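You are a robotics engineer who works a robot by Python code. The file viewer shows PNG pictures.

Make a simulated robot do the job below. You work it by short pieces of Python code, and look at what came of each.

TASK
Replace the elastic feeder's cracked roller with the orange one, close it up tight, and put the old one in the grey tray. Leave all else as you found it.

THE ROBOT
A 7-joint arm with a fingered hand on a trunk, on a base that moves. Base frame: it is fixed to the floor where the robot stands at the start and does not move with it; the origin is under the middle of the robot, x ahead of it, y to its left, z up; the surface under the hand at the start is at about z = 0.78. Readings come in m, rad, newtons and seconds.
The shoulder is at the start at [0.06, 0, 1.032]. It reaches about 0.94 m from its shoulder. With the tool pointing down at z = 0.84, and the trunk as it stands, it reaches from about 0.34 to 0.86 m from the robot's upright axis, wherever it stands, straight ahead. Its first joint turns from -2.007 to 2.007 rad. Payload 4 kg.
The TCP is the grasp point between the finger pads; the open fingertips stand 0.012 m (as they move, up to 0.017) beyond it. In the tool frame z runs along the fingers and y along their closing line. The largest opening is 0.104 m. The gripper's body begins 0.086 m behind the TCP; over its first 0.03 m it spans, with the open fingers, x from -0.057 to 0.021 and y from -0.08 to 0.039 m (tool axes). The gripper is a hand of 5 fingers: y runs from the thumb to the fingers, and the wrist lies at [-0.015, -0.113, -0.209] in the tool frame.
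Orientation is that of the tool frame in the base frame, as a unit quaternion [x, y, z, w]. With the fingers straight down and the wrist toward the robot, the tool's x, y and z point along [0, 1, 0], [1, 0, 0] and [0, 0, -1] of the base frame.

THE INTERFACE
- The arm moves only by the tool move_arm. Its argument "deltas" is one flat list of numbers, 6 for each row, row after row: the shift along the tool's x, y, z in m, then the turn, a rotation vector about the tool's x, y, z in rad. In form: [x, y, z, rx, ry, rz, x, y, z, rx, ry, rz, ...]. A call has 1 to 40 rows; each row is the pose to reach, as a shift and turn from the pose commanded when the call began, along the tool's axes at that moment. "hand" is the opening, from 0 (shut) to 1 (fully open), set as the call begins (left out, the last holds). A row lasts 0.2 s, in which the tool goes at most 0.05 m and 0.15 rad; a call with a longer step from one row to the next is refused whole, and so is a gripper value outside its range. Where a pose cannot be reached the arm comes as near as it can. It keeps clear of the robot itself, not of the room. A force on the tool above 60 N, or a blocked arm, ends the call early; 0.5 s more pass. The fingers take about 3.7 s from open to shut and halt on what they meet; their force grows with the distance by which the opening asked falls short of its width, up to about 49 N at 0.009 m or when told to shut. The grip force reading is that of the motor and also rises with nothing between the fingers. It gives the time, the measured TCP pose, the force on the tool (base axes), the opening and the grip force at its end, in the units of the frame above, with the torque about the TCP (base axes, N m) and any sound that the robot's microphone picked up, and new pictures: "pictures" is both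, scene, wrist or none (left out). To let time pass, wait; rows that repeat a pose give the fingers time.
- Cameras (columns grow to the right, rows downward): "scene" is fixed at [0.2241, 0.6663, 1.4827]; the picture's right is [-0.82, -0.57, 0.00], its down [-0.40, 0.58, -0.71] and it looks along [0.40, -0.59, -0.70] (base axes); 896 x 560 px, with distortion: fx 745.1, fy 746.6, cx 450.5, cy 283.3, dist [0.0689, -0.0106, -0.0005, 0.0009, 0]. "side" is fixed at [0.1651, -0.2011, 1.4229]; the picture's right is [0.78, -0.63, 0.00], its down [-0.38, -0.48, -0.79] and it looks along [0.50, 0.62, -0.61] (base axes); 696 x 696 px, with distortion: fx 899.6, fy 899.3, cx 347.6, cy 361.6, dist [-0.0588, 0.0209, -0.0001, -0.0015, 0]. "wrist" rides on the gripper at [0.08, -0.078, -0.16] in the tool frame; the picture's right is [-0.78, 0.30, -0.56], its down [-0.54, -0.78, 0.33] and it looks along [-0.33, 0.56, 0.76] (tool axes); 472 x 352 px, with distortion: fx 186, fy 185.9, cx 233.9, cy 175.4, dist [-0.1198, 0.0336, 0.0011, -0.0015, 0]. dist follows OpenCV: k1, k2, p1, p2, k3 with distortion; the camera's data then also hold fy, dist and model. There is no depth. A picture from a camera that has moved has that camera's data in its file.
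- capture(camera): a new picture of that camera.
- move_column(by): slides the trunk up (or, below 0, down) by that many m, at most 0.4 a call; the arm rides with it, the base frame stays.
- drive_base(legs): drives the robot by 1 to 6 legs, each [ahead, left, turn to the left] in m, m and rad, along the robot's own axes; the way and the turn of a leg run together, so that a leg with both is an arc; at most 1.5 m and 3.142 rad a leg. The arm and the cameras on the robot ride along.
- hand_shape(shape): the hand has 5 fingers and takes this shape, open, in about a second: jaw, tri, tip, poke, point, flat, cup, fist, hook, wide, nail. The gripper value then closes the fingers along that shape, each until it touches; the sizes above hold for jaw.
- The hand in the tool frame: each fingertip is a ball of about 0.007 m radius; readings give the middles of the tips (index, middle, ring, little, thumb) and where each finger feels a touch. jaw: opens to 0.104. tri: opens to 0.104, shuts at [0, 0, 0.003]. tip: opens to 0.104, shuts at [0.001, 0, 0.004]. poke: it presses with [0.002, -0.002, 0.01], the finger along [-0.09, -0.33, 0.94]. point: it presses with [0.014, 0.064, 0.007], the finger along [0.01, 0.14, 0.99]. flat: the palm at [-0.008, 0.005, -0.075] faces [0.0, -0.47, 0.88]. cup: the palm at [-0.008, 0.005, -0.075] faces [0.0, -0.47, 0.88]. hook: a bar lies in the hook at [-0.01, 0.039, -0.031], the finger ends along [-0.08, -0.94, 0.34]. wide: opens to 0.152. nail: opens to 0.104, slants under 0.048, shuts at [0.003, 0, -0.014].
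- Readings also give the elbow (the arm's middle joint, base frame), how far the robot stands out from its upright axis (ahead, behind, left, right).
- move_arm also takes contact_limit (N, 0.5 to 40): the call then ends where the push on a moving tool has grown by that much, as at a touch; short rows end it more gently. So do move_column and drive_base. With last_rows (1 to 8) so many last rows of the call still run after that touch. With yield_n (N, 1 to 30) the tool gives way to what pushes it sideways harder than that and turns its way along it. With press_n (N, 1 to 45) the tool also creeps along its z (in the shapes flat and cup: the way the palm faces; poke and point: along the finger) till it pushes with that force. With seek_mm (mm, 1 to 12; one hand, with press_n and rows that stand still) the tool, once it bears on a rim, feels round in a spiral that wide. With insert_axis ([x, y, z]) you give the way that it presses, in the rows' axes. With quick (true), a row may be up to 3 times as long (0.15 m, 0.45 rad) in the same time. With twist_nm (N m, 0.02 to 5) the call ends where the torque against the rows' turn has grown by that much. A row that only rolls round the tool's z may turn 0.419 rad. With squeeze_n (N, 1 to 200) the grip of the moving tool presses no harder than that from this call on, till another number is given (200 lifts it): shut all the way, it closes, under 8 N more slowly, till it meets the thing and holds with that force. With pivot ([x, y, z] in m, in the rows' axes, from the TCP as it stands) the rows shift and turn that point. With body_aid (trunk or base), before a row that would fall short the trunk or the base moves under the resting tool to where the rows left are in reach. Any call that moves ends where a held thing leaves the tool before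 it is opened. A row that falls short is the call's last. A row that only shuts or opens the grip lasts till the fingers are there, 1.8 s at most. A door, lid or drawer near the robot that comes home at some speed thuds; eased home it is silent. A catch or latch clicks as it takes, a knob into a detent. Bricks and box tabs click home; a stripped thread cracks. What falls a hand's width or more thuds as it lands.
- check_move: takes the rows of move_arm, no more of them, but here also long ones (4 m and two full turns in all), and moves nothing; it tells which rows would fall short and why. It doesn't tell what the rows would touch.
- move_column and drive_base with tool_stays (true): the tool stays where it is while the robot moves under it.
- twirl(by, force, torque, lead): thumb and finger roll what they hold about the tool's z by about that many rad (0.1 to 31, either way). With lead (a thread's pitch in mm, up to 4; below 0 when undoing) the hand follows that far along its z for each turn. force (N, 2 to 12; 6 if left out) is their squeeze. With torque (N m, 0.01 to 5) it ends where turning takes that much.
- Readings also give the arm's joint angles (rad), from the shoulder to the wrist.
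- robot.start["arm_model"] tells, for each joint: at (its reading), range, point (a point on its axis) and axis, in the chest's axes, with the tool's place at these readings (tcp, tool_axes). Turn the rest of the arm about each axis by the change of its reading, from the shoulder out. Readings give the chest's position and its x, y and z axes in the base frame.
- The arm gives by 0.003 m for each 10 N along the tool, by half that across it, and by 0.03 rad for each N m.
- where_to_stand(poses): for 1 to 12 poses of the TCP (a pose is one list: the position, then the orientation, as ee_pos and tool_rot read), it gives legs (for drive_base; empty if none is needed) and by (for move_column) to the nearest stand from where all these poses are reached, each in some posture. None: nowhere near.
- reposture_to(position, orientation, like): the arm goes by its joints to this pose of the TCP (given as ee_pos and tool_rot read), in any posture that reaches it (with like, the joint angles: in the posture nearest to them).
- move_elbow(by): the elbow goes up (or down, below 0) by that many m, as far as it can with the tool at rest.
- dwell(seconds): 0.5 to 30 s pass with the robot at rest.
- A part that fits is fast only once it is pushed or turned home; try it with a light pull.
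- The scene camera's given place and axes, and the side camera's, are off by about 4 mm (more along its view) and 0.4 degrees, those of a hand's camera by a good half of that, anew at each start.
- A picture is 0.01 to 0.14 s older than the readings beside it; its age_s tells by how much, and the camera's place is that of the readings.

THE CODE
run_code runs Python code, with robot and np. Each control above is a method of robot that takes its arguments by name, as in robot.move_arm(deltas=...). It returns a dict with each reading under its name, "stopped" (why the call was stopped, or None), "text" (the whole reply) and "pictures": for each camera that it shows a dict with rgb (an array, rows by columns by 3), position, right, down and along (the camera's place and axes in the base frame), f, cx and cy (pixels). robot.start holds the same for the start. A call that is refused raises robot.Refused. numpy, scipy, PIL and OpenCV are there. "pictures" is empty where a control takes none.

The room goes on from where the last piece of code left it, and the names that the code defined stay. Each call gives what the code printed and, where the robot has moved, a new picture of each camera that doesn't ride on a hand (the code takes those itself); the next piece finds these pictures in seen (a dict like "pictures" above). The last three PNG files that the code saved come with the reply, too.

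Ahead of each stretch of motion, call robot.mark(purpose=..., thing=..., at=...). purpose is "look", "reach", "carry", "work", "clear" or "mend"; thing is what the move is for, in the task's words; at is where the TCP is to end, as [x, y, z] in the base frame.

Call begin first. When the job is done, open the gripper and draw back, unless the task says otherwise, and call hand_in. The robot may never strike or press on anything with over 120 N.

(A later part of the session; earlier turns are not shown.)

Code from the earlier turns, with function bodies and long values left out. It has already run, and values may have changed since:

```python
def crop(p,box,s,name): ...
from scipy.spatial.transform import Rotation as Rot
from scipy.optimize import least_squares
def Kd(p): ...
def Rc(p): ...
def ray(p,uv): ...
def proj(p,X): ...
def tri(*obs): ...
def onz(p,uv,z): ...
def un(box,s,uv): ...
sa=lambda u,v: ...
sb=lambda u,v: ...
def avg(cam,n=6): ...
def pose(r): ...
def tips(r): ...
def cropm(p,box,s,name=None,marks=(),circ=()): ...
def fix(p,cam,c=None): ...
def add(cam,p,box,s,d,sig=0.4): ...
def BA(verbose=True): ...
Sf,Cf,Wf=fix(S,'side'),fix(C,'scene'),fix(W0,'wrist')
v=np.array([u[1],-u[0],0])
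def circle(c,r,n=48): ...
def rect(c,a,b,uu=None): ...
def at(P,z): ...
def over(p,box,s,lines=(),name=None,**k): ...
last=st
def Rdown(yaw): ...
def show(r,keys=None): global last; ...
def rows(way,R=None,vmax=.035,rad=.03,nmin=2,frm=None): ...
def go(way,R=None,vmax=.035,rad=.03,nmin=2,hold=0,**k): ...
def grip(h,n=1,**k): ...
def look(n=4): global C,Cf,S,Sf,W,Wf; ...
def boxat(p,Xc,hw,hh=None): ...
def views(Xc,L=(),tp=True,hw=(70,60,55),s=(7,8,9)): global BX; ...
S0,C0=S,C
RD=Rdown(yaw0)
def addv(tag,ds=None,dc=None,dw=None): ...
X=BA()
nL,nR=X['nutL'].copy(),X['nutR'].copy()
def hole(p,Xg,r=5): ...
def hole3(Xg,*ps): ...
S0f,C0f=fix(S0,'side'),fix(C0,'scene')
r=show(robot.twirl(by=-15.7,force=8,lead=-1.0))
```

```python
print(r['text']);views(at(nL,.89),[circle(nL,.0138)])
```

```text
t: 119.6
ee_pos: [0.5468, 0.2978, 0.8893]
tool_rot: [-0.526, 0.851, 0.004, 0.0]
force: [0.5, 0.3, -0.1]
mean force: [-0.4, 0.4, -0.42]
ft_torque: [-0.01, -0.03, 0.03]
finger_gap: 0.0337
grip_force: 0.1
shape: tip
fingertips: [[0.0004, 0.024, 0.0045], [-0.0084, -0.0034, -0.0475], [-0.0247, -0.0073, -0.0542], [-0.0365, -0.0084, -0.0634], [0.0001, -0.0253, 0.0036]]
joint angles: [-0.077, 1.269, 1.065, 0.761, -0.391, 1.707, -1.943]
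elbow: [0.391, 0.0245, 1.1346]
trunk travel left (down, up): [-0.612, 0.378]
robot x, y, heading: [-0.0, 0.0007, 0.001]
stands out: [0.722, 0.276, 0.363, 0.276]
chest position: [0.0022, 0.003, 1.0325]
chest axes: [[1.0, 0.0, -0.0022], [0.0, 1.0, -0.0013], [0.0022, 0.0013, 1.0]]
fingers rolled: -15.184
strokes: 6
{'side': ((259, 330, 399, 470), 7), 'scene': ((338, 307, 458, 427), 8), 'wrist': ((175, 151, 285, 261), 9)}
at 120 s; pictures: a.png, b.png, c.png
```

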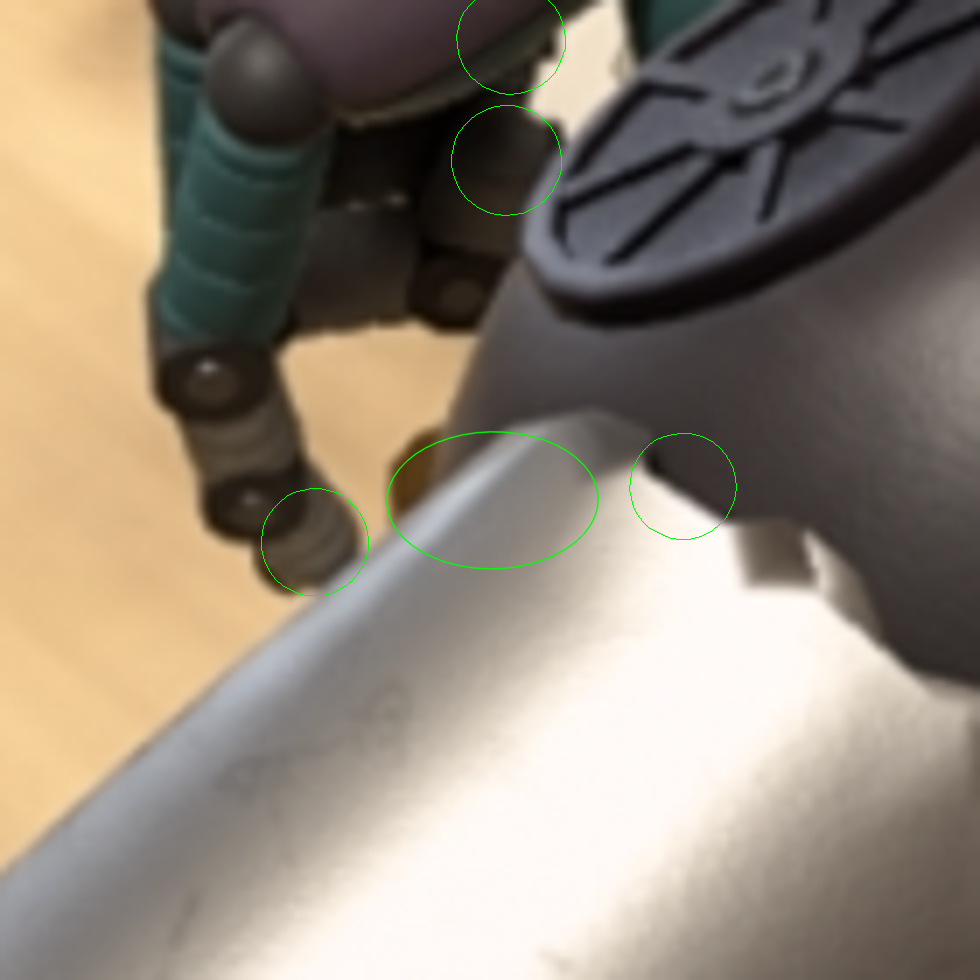

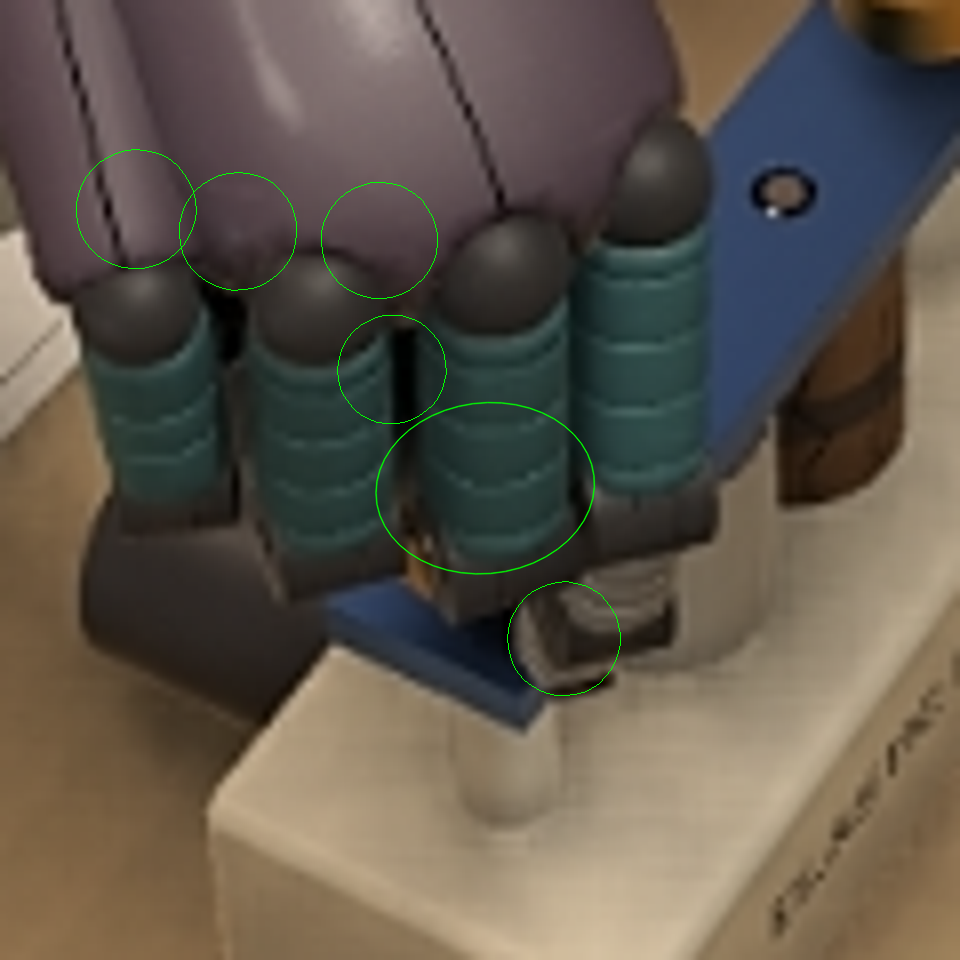

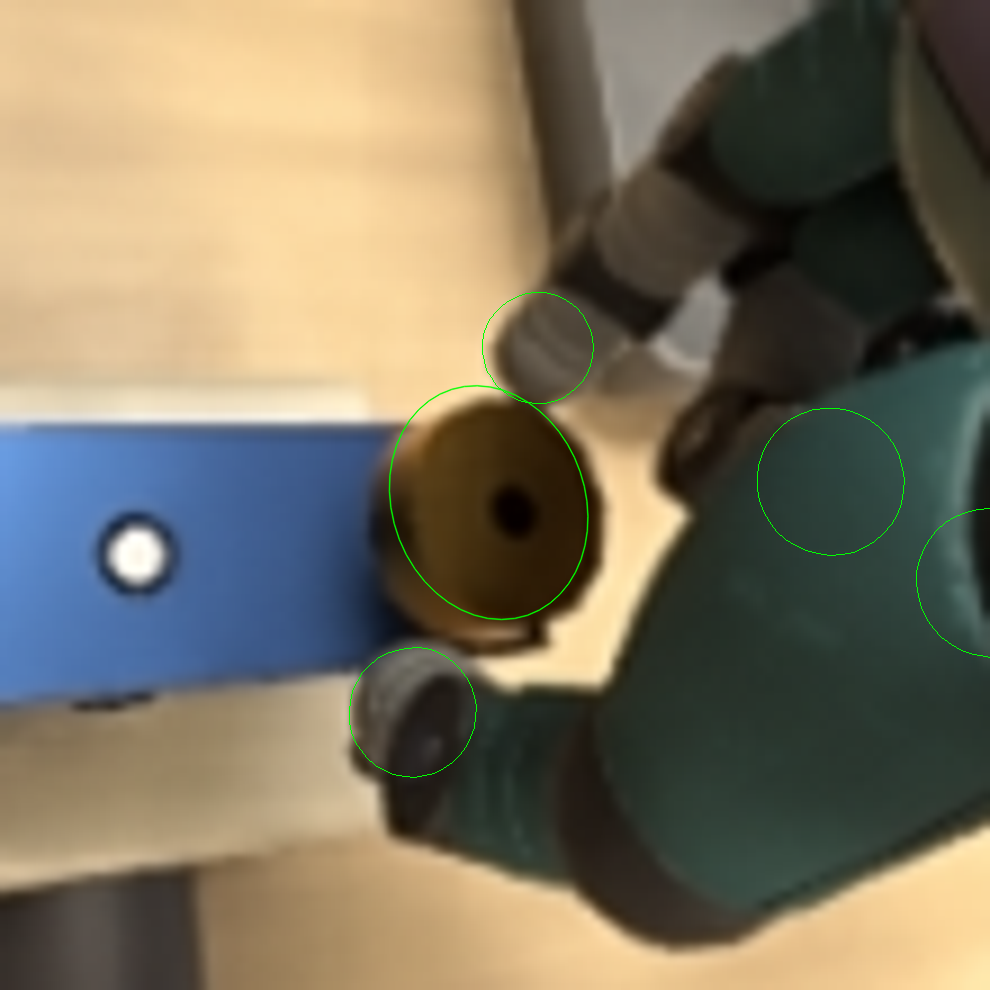

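```python
def yawof(r=None):
    R=pose(r or last)[1];return np.arctan2(R[1,1],R[0,1])
def spinrows(y1,P1=None,step=.3,y0=None):
    p0,R0=pose(last);y0=yawof() if y0 is None else y0
    P1=p0 if P1 is None else P1
    a=-(y1-y0);n=max(2,int(np.ceil(abs(a)/step))+2)
    w=np.minimum(1,np.minimum(np.arange(n)+.7,n-np.arange(n)-.3)/2.);f=np.cumsum(w)/w.sum()
    return np.array([np.r_[R0.T@(P1-p0)*k,0,0,a*k] for k in f])
d=spinrows(-.8)
print(d[:,5],robot.check_move(deltas=d.ravel().tolist())['text'])
show(robot.move_arm(deltas=d.ravel().tolist(),hand=.37))
look();views(at(nL,.89),[circle(nL,.0138)])
try: print(hole3(at(nL,.891),Sf,Cf))
except Exception as e: print(e)
```

```text
[0.0982 0.3366 0.6171 0.8976 1.178  1.4585 1.739  2.0195 2.3    2.5805 2.861  3.1415 3.3799 3.478 ] every row is in reach
fingertips at the last pose, as now bent (base frame): [[0.563, 0.28, 0.886], [0.538, 0.294, 0.938], [0.523, 0.284, 0.945], [0.514, 0.277, 0.953], [0.529, 0.315, 0.887]]
{'stopped': None, 't': 123.0, 'ee_pos': [0.5463, 0.2978, 0.8893], 'tool_rot': [0.926, 0.378, -0.001, -0.002], 'force': [-0.3, -0.6, -1.0], 'ft_torque': [-0.01, 0.03, 0.0], 'finger_gap': 0.0367, 'grip_force': 0.1, 'shape': 'tip', 'fingertips': [[-0.0003, 0.0258, 0.0042], [-0.0076, -0.0026, -0.0466], [-0.0247, -0.0073, -0.0542], [-0.0362, -0.0083, -0.0624], [-0.0003, -0.0271, 0.0026]], 'joint angles': [-1.115, 0.843, -0.604, 1.368, -0.244, 0.986, 1.628], "joints allow a turn about the tool's z of": [1.396, -3.84]}
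{'side': ((259, 330, 399, 470), 7), 'scene': ((338, 307, 458, 427), 8), 'wrist': ((176, 152, 286, 262), 9)}
(array([0.5461, 0.2937, 0.8948]), array([0.0005, 0.0005]))
at 123 s; pictures: scene, side, a.png, b.png, c.png
```

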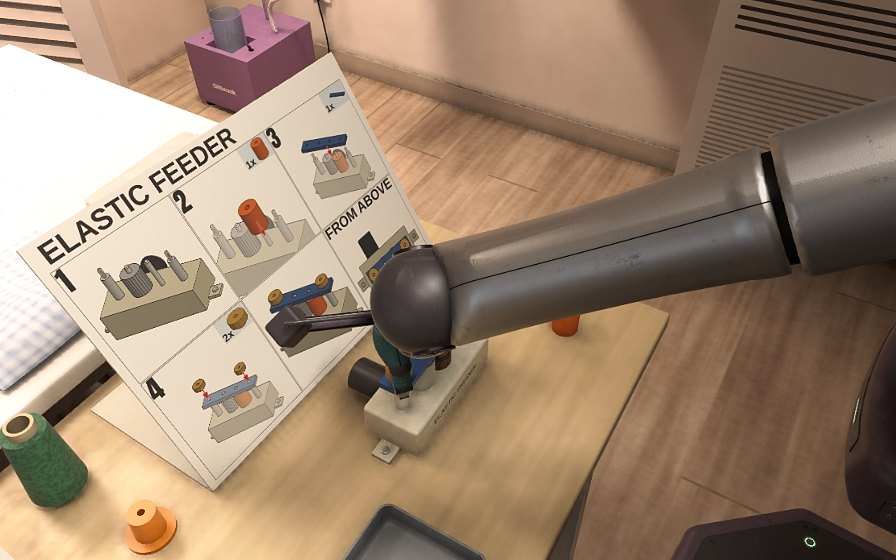

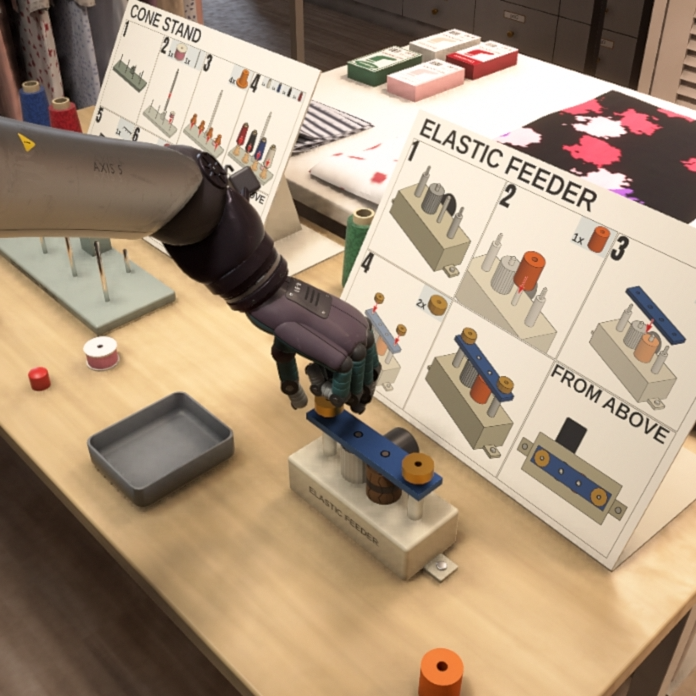

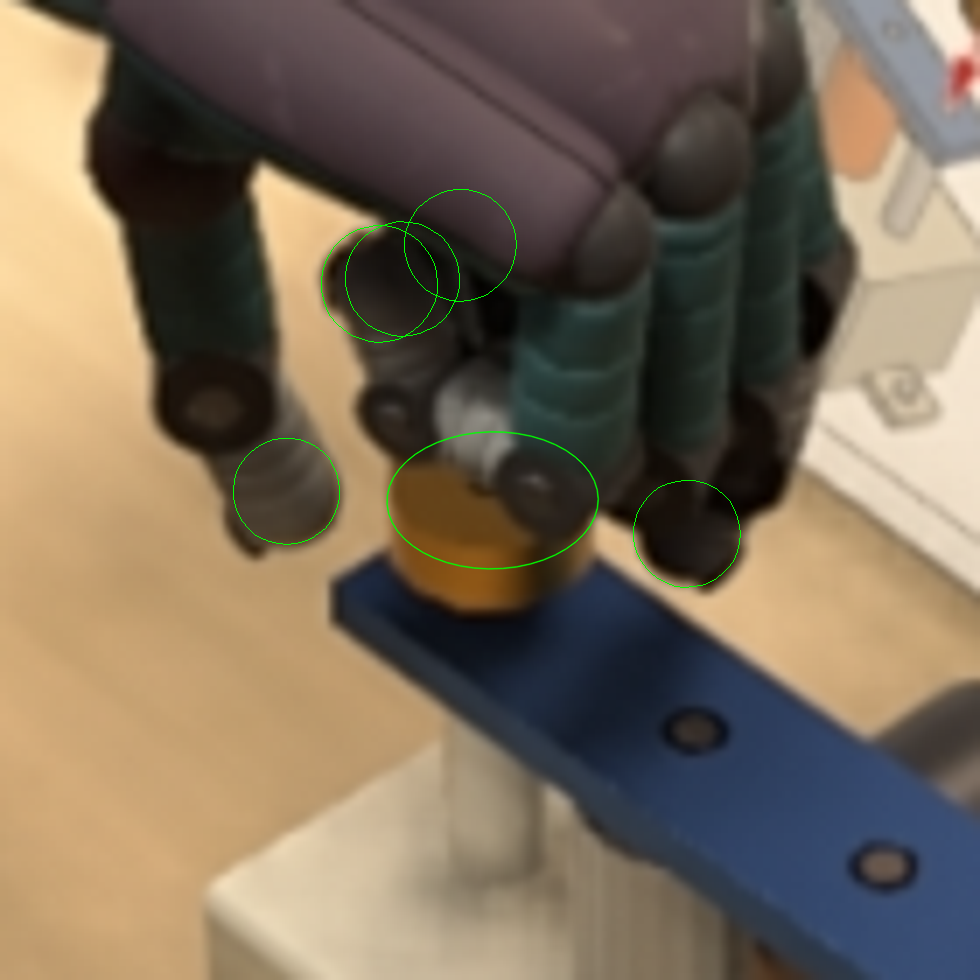

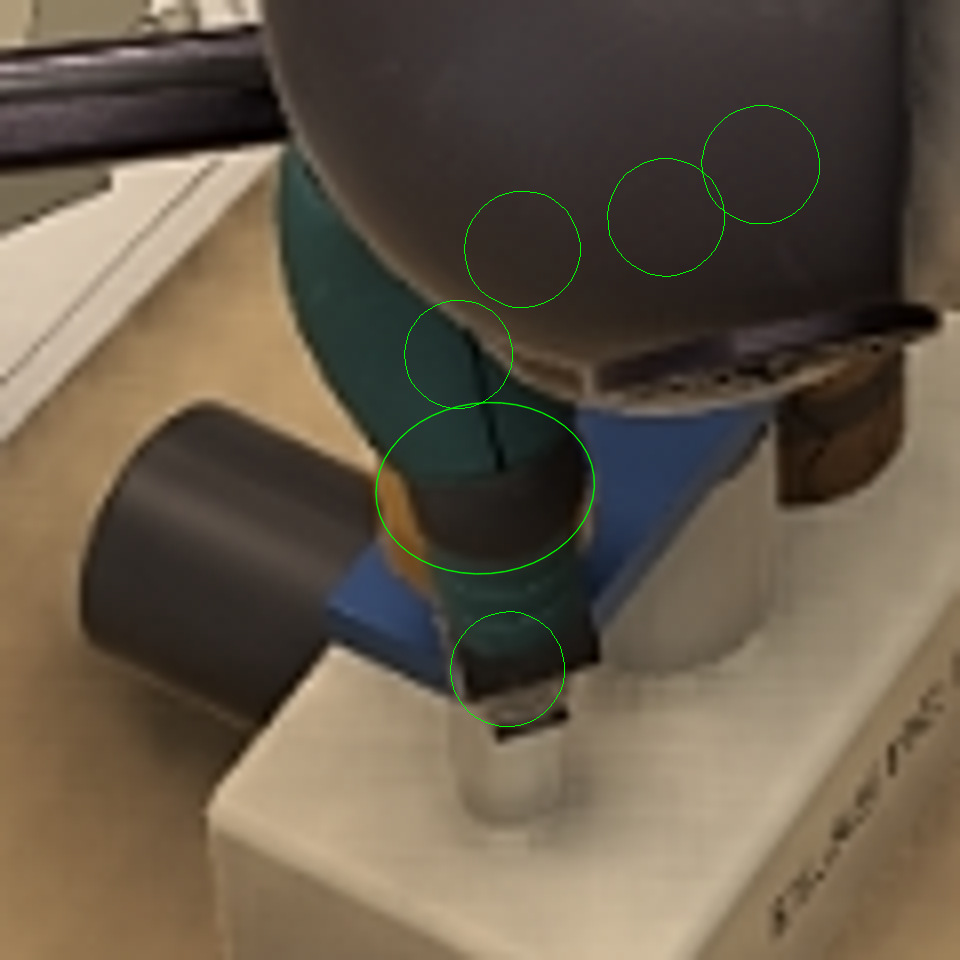

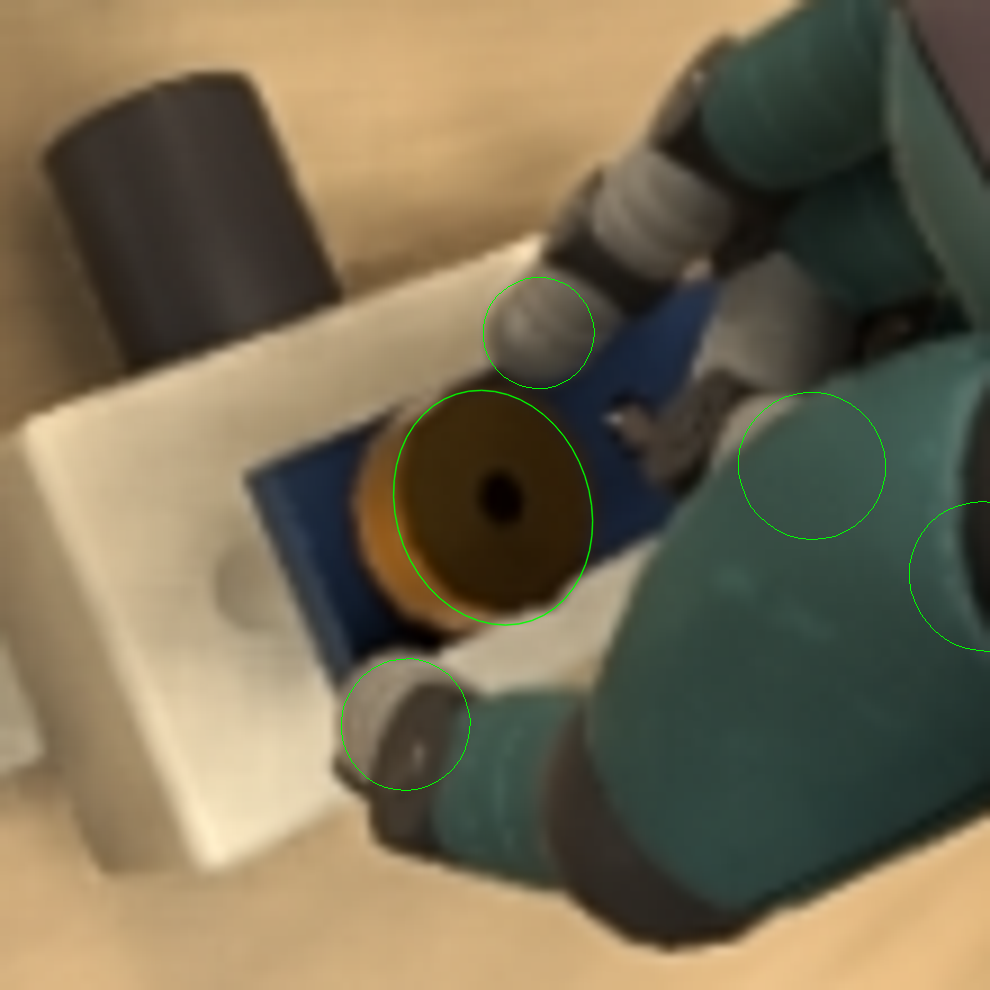

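```python
r=show(robot.twirl(by=-15,force=8,lead=-1.0));print(r['text'][-200:])
look();views(at(nL,.89),[circle(nL,.0138)])
```

```text
{'stopped': 'it has come off its thread and is still held', 't': 149.3, 'ee_pos': [0.5467, 0.2957, 0.8951], 'tool_rot': [-0.53, 0.848, 0.006, 0.002], 'force': [0.5, 0.3, -0.8], 'ft_torque': [-0.01, 0.0, 0.01], 'finger_gap': 0.0199, 'grip_force': 7.9, 'shape': 'tip', 'fingertips': [[0.0016, 0.0179, 0.0045], [-0.008, -0.0017, -0.0587], [-0.0245, -0.0045, -0.0651], [-0.0358, -0.006, -0.0699], [0.0005, -0.0178, 0.0028]], 'touch': [[0.001, 0.0127, 0.0041], None, None, None, [-0.0007, -0.0124, 0.0025]], 'joint angles': [-0.061, 1.29, 1.155, 0.756, -0.466, 1.735, -1.918], 'fingers rolled': -6.632, 'strokes': 3}
 position: [0.0012, 0.0014, 1.032]
chest axes: [[1.0, 0.0, -0.0022], [0.0, 1.0, -0.0013], [0.0022, 0.0013, 1.0]]
fingers rolled: -6.632
strokes: 3
stopped: it has come off its thread and is still held
{'side': ((259, 330, 399, 470), 7), 'scene': ((338, 307, 458, 427), 8), 'wrist': ((173, 152, 283, 262), 9)}
at 149 s; pictures: scene, side, a.png, b.png, c.png
```

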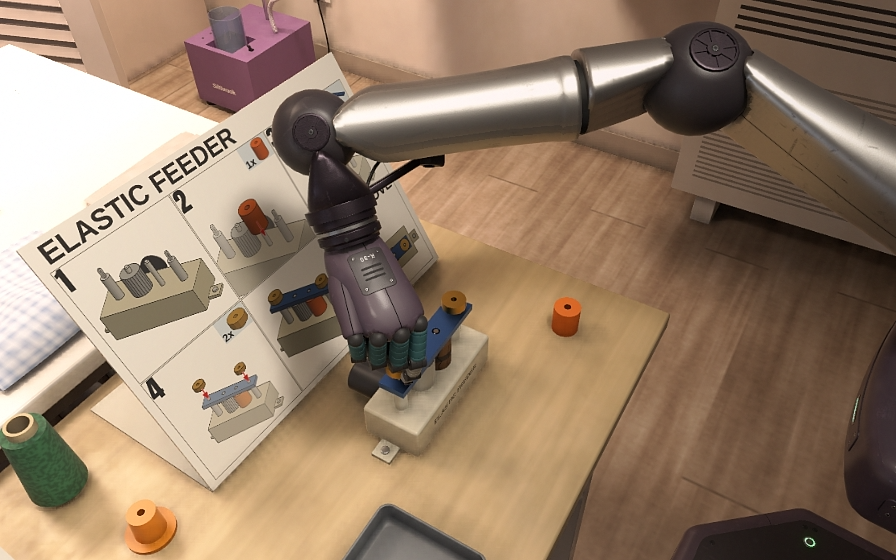

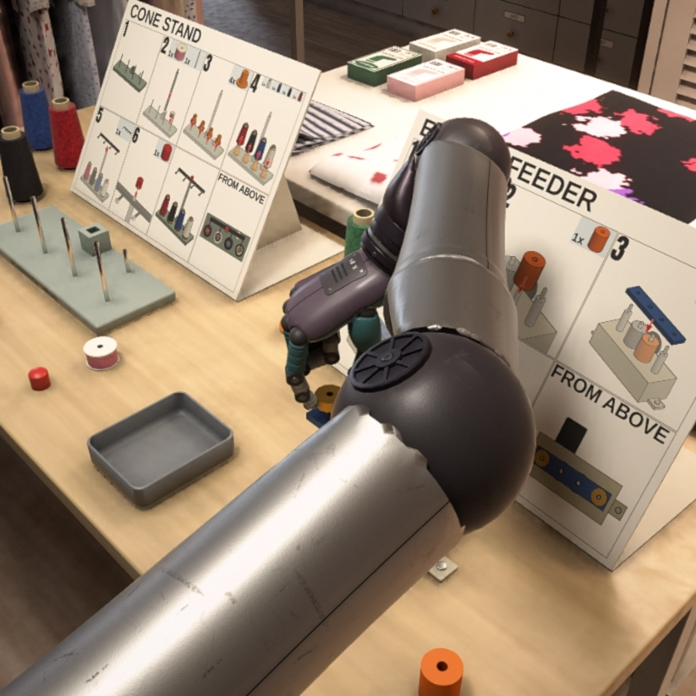

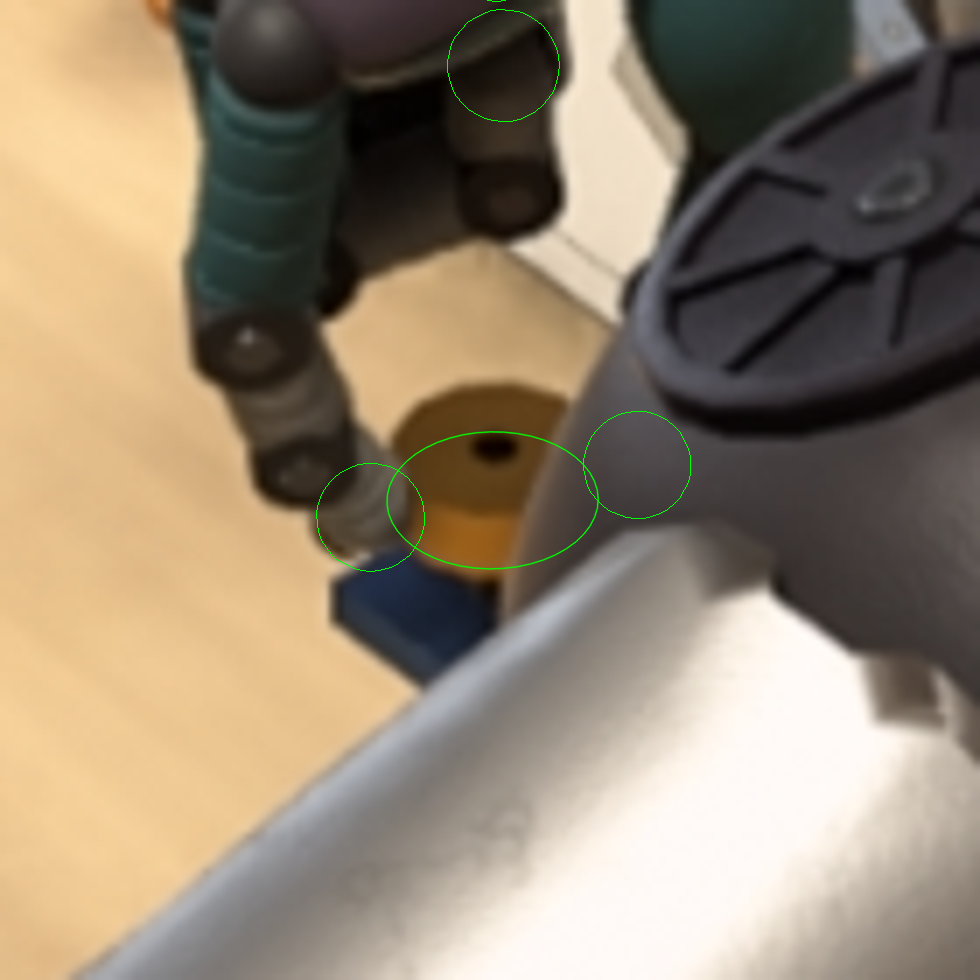

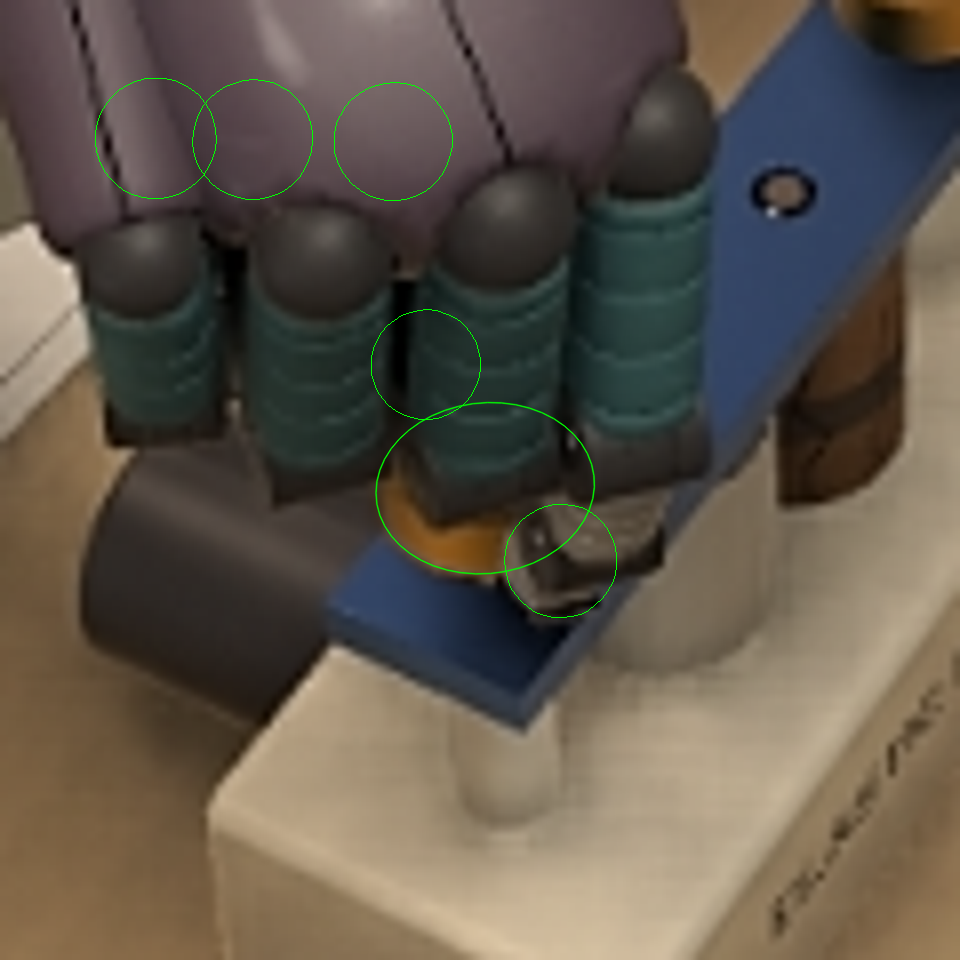

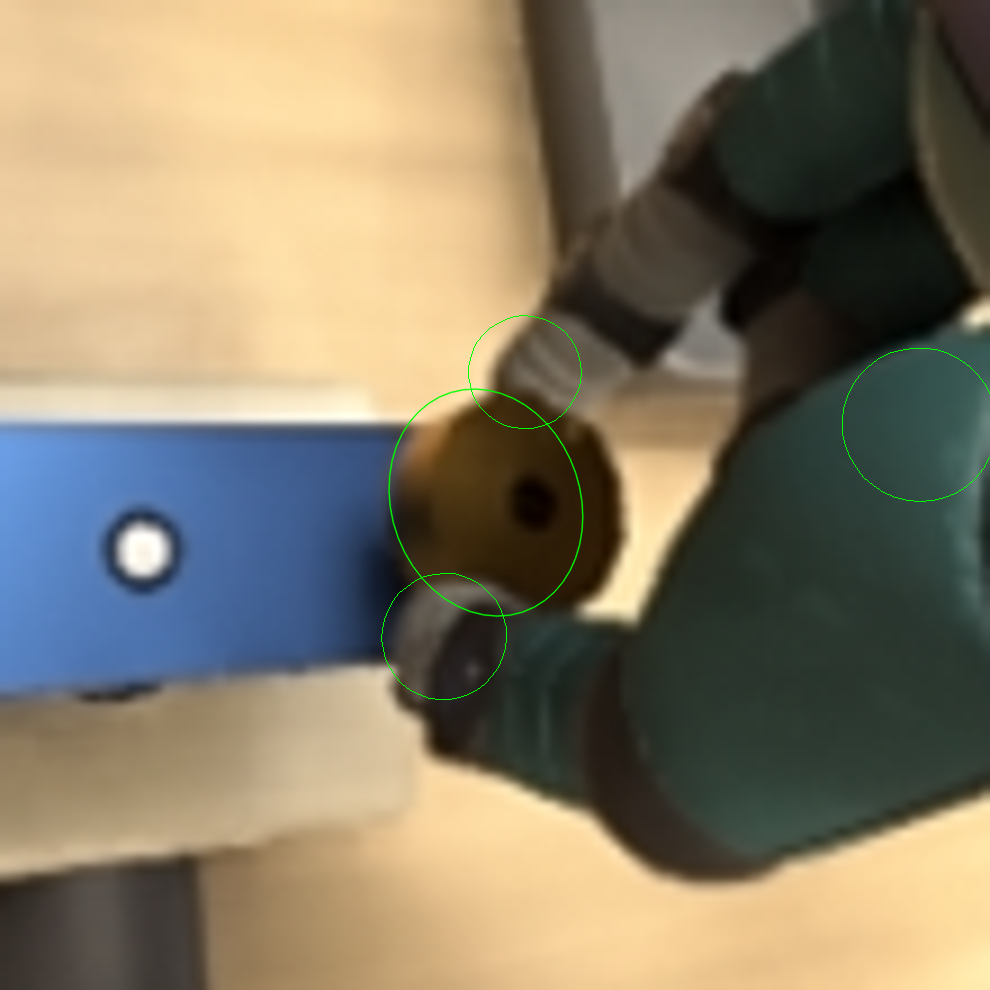

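```python
def rows(way,R=None,vmax=.035,rad=.03,nmin=2,frm=None,win=(0,1)):
    p0,R0=pose(last) if frm is None else frm
    R=R0 if R is None else R
    Wp=[p0]+[np.array(w,float) for w in way]
    pl=[Wp[0]]
    for i in range(1,len(Wp)-1):
        a,b,c=Wp[i-1],Wp[i],Wp[i+1];la,lc=np.linalg.norm(a-b),np.linalg.norm(c-b)
        ra=min(rad,la*.5);rc=min(rad,lc*.5)
        A=b+(a-b)/la*ra;Cc=b+(c-b)/lc*rc
        for t in np.linspace(0,1,12): pl.append((1-t)**2*A+2*t*(1-t)*b+t*t*Cc)
    pl.append(Wp[-1]);pl=np.array(pl)
    s=np.r_[0,np.cumsum(np.linalg.norm(np.diff(pl,axis=0),axis=1))]
    rv=Rot.from_matrix(R0.T@R).as_rotvec()
    n=int(max(nmin,np.ceil(s[-1]/vmax*np.pi/2),np.ceil(np.linalg.norm(rv)/.135*1.25/(win[1]-win[0]))));n=min(n,40)
    tt=np.linspace(0,1,201);g=np.cumsum(np.minimum(1,np.minimum(tt,1-tt)/.2));g/=g[-1]
    out=[]
    for k in range(1,n+1):
        f=.5-.5*np.cos(np.pi*k/n)
        q=np.array([np.interp(f*s[-1],s,pl[:,j]) for j in range(3)])
        out.append(np.r_[R0.T@(q-p0),rv*np.interp((k/n-win[0])/(win[1]-win[0]),tt,g)])
    return np.array(out)
def go(way,R=None,vmax=.035,rad=.03,nmin=2,hold=0,win=(0,1),chk=False,**k):
    d=rows(way,R,vmax,rad,nmin,win=win)
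    if hold: d=np.r_[d,np.repeat(d[-1:],hold,0)]
    if chk:
        t=robot.check_move(deltas=d.ravel().tolist())['text']
        assert t.startswith('every row'),t
    return show(robot.move_arm(deltas=d.ravel().tolist(),**k))
def down(z,step=.002,lim=2.,P=None,**k):
    p0,R0=pose(last);P=p0 if P is None else P
    D=R0.T@(at(P,z)-p0);n=int(np.ceil(np.linalg.norm(D)/step))
    return show(robot.move_arm(deltas=np.array([np.r_[D*i/n,0,0,0] for i in range(1,n+1)]).ravel().tolist(),contact_limit=lim,**k))
parkL=at(nL-v*.115,.793);parkR=at(nR-v*.115,.793);print(parkL,parkR)
robot.mark(purpose='carry',thing='left thumb nut: to the table',at=parkL.tolist())
p=pose(last)[0]
go([at(p,.925),at(parkL,.925),at(parkL,.805)],RD,rad=.05,win=(.15,.92),chk=True)
look();views(at(parkL,.80),[circle(at(parkL,.8077),.0138)])
over(Sf,(290,380,460,530),6,[],'d.png')
```

```text
[0.4312 0.2883 0.793 ] [0.4397 0.1771 0.793 ]
{'stopped': None, 't': 156.1, 'ee_pos': [0.4301, 0.2885, 0.8073], 'tool_rot': [0.679, 0.735, -0.001, 0.001], 'force': [0.0, 0.3, -0.4], 'ft_torque': [0.01, 0.01, 0.0], 'finger_gap': 0.0302, 'grip_force': 49.1, 'shape': 'tip', 'fingertips': [[-0.0011, 0.0345, 0.0013], [-0.0085, -0.0015, -0.059], [-0.0245, -0.0045, -0.0651], [-0.0374, -0.0049, -0.07], [-0.0012, 0.0013, -0.0014]], 'touch': [[-0.0015, 0.0316, 0.0007], None, None, None, [-0.0016, 0.005, -0.0024]], 'joint angles': [-1.433, 0.764, -0.775, 2.03, 0.543, 0.059, 0.323], "joints allow a turn about the tool's z of": [2.967, -4.363]}
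{'side': ((166, 461, 306, 601), 7), 'scene': ((435, 405, 555, 525), 8), 'wrist': ((172, 154, 282, 264), 9)}
at 156 s; pictures: scene, side, b.png, c.png, d.png
```

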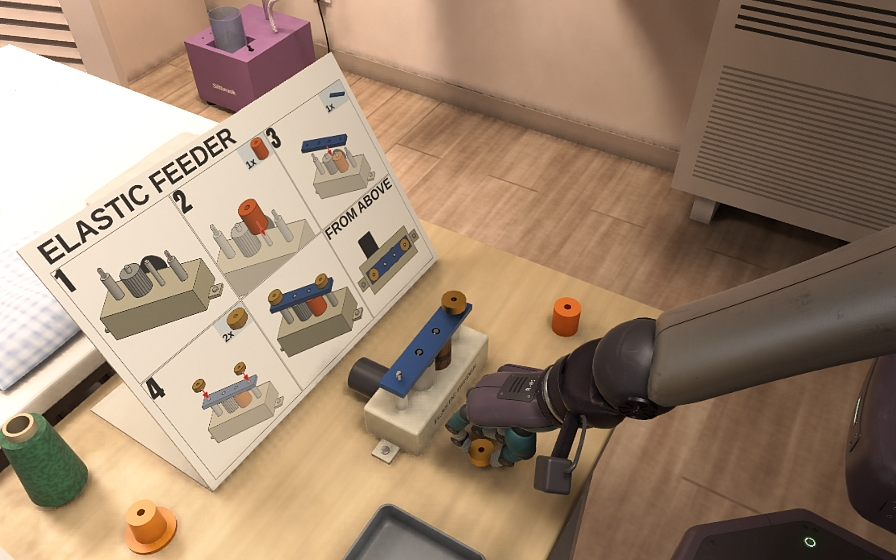

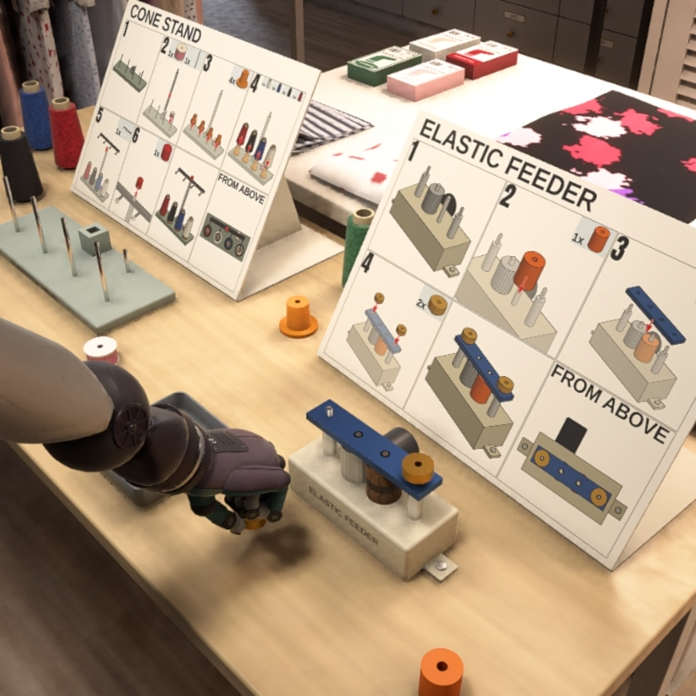

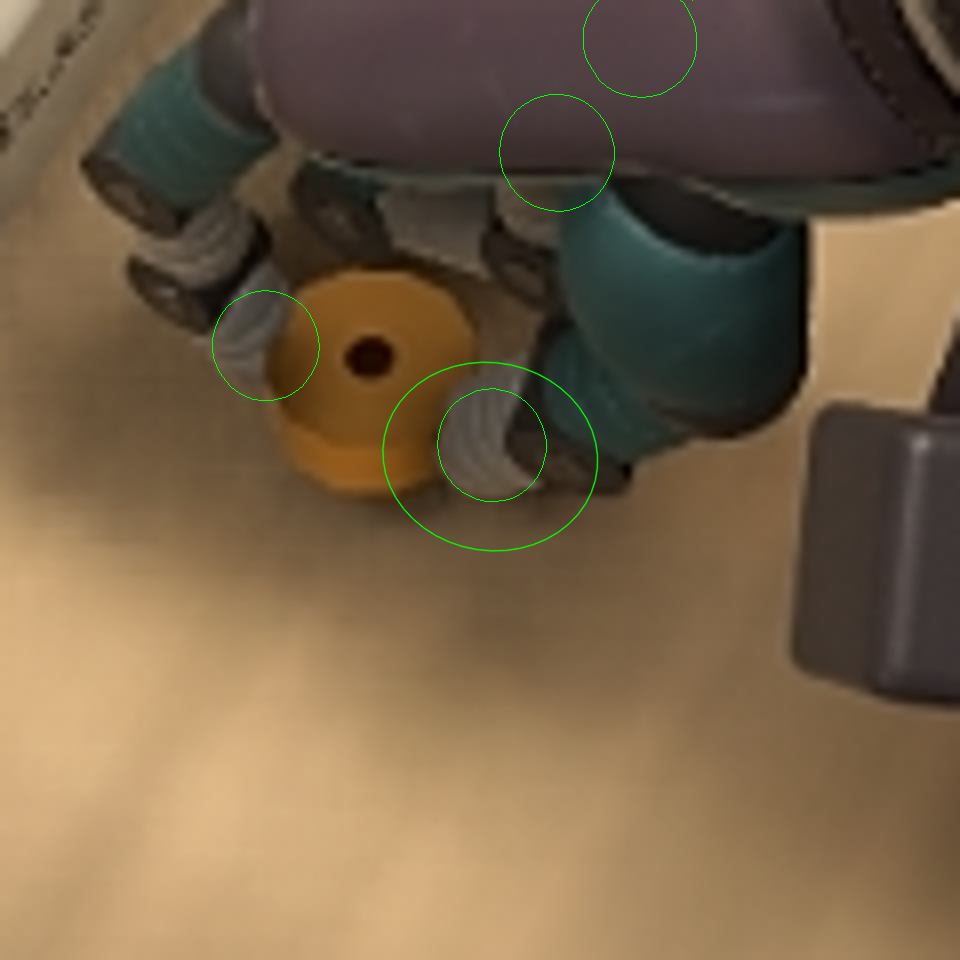

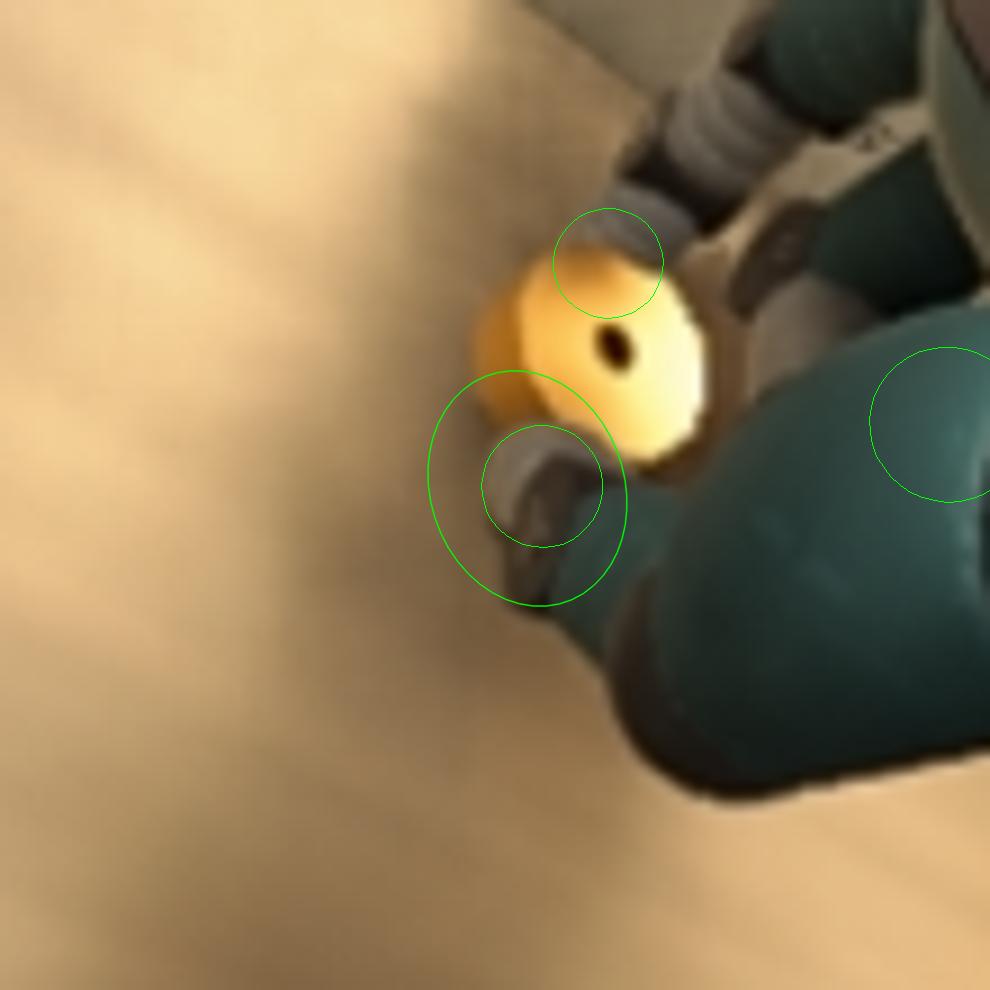

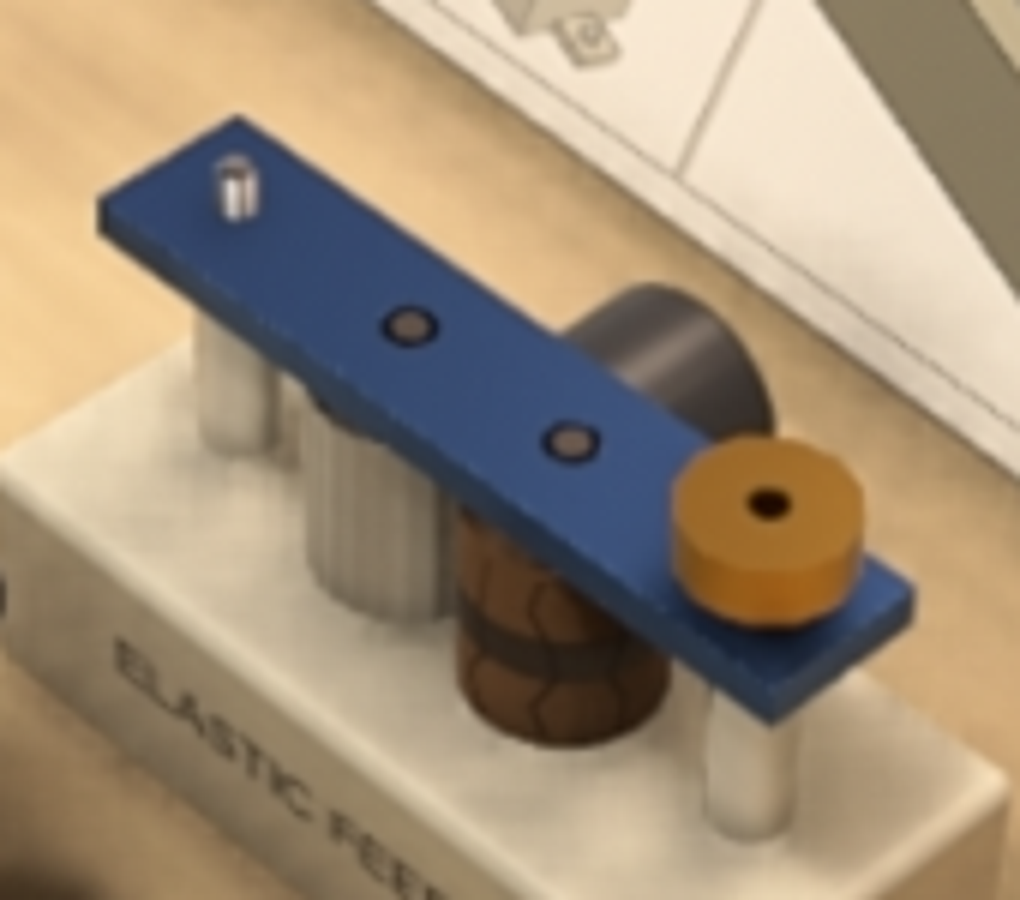

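```python
def fitdisc(obs,holes,r,c0,n0=(0,0)):
    rs=[ray(p,uv) for p,uv in obs]
    def res(x):
        c=x[:3];n=np.array([x[3],x[4],1.]);n/=np.linalg.norm(n);out=[]
        for o,d in rs:
            q=o+d*((c-o)@n)/(d@n);out.append((np.linalg.norm(q-c)-r)*1000)
        for p,uv in holes: out+=list(2*(proj(p,c)[0]-uv))
        return out
    so=least_squares(res,np.r_[c0,n0],x_scale=[.001]*3+[.1]*2);n=np.r_[so.x[3:],1];return so.x[:3],n/np.linalg.norm(n),np.round(so.fun,1)
def U(cam,uv): return un(BX[cam][0],BX[cam][1],uv)
ob=[(Wf,U('wrist',q)) for q in[(521,310),(530,270),(575,247),(650,265),(690,310),(706,370),(695,440),(650,466),(610,450),(525,370)]]+[(Cf,U('scene',q)) for q in[(370,268),(430,277),(470,320),(478,355),(268,360),(285,310),(320,277),(290,420),(360,448),(420,435)]]
c,n,f=fitdisc(ob,[(Wf,U('wrist',(615,347))),(Cf,U('scene',(370,357)))],.0135,[.448,.288,.812]);print(c,n,f)
def circ3(c,n,r,N=48):
    n=np.array(n)/np.linalg.norm(n);a=np.cross(n,[0,1,0]);a/=np.linalg.norm(a);b=np.cross(n,a);t=np.linspace(0,2*np.pi,N)[:,None];return c+r*(np.cos(t)*a+np.sin(t)*b)
views(c,[circ3(c,n,.0135),circ3(c-n*.011,n,.0135)],tp=False,hw=(45,40,35),s=(10,11,12))
```

```text
[0.4495 0.2881 0.814 ] [0.0692 0.0852 0.994 ] [-0.2  0.6 -0.1  0.2  0.1 -0.4  1.   1.2 -0.3  0.3 -0.4  0.3  0.2  0.3 -0.  -0.1  0.3  0.2 -0.3 -0.4  0.3  0.3  0.4 -0.1]
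{'side': ((207, 466, 297, 556), 10), 'scene': ((441, 409, 521, 489), 11), 'wrist': ((205, 157, 275, 227), 12)}
at 156 s; pictures: a.png, b.png, c.png
```

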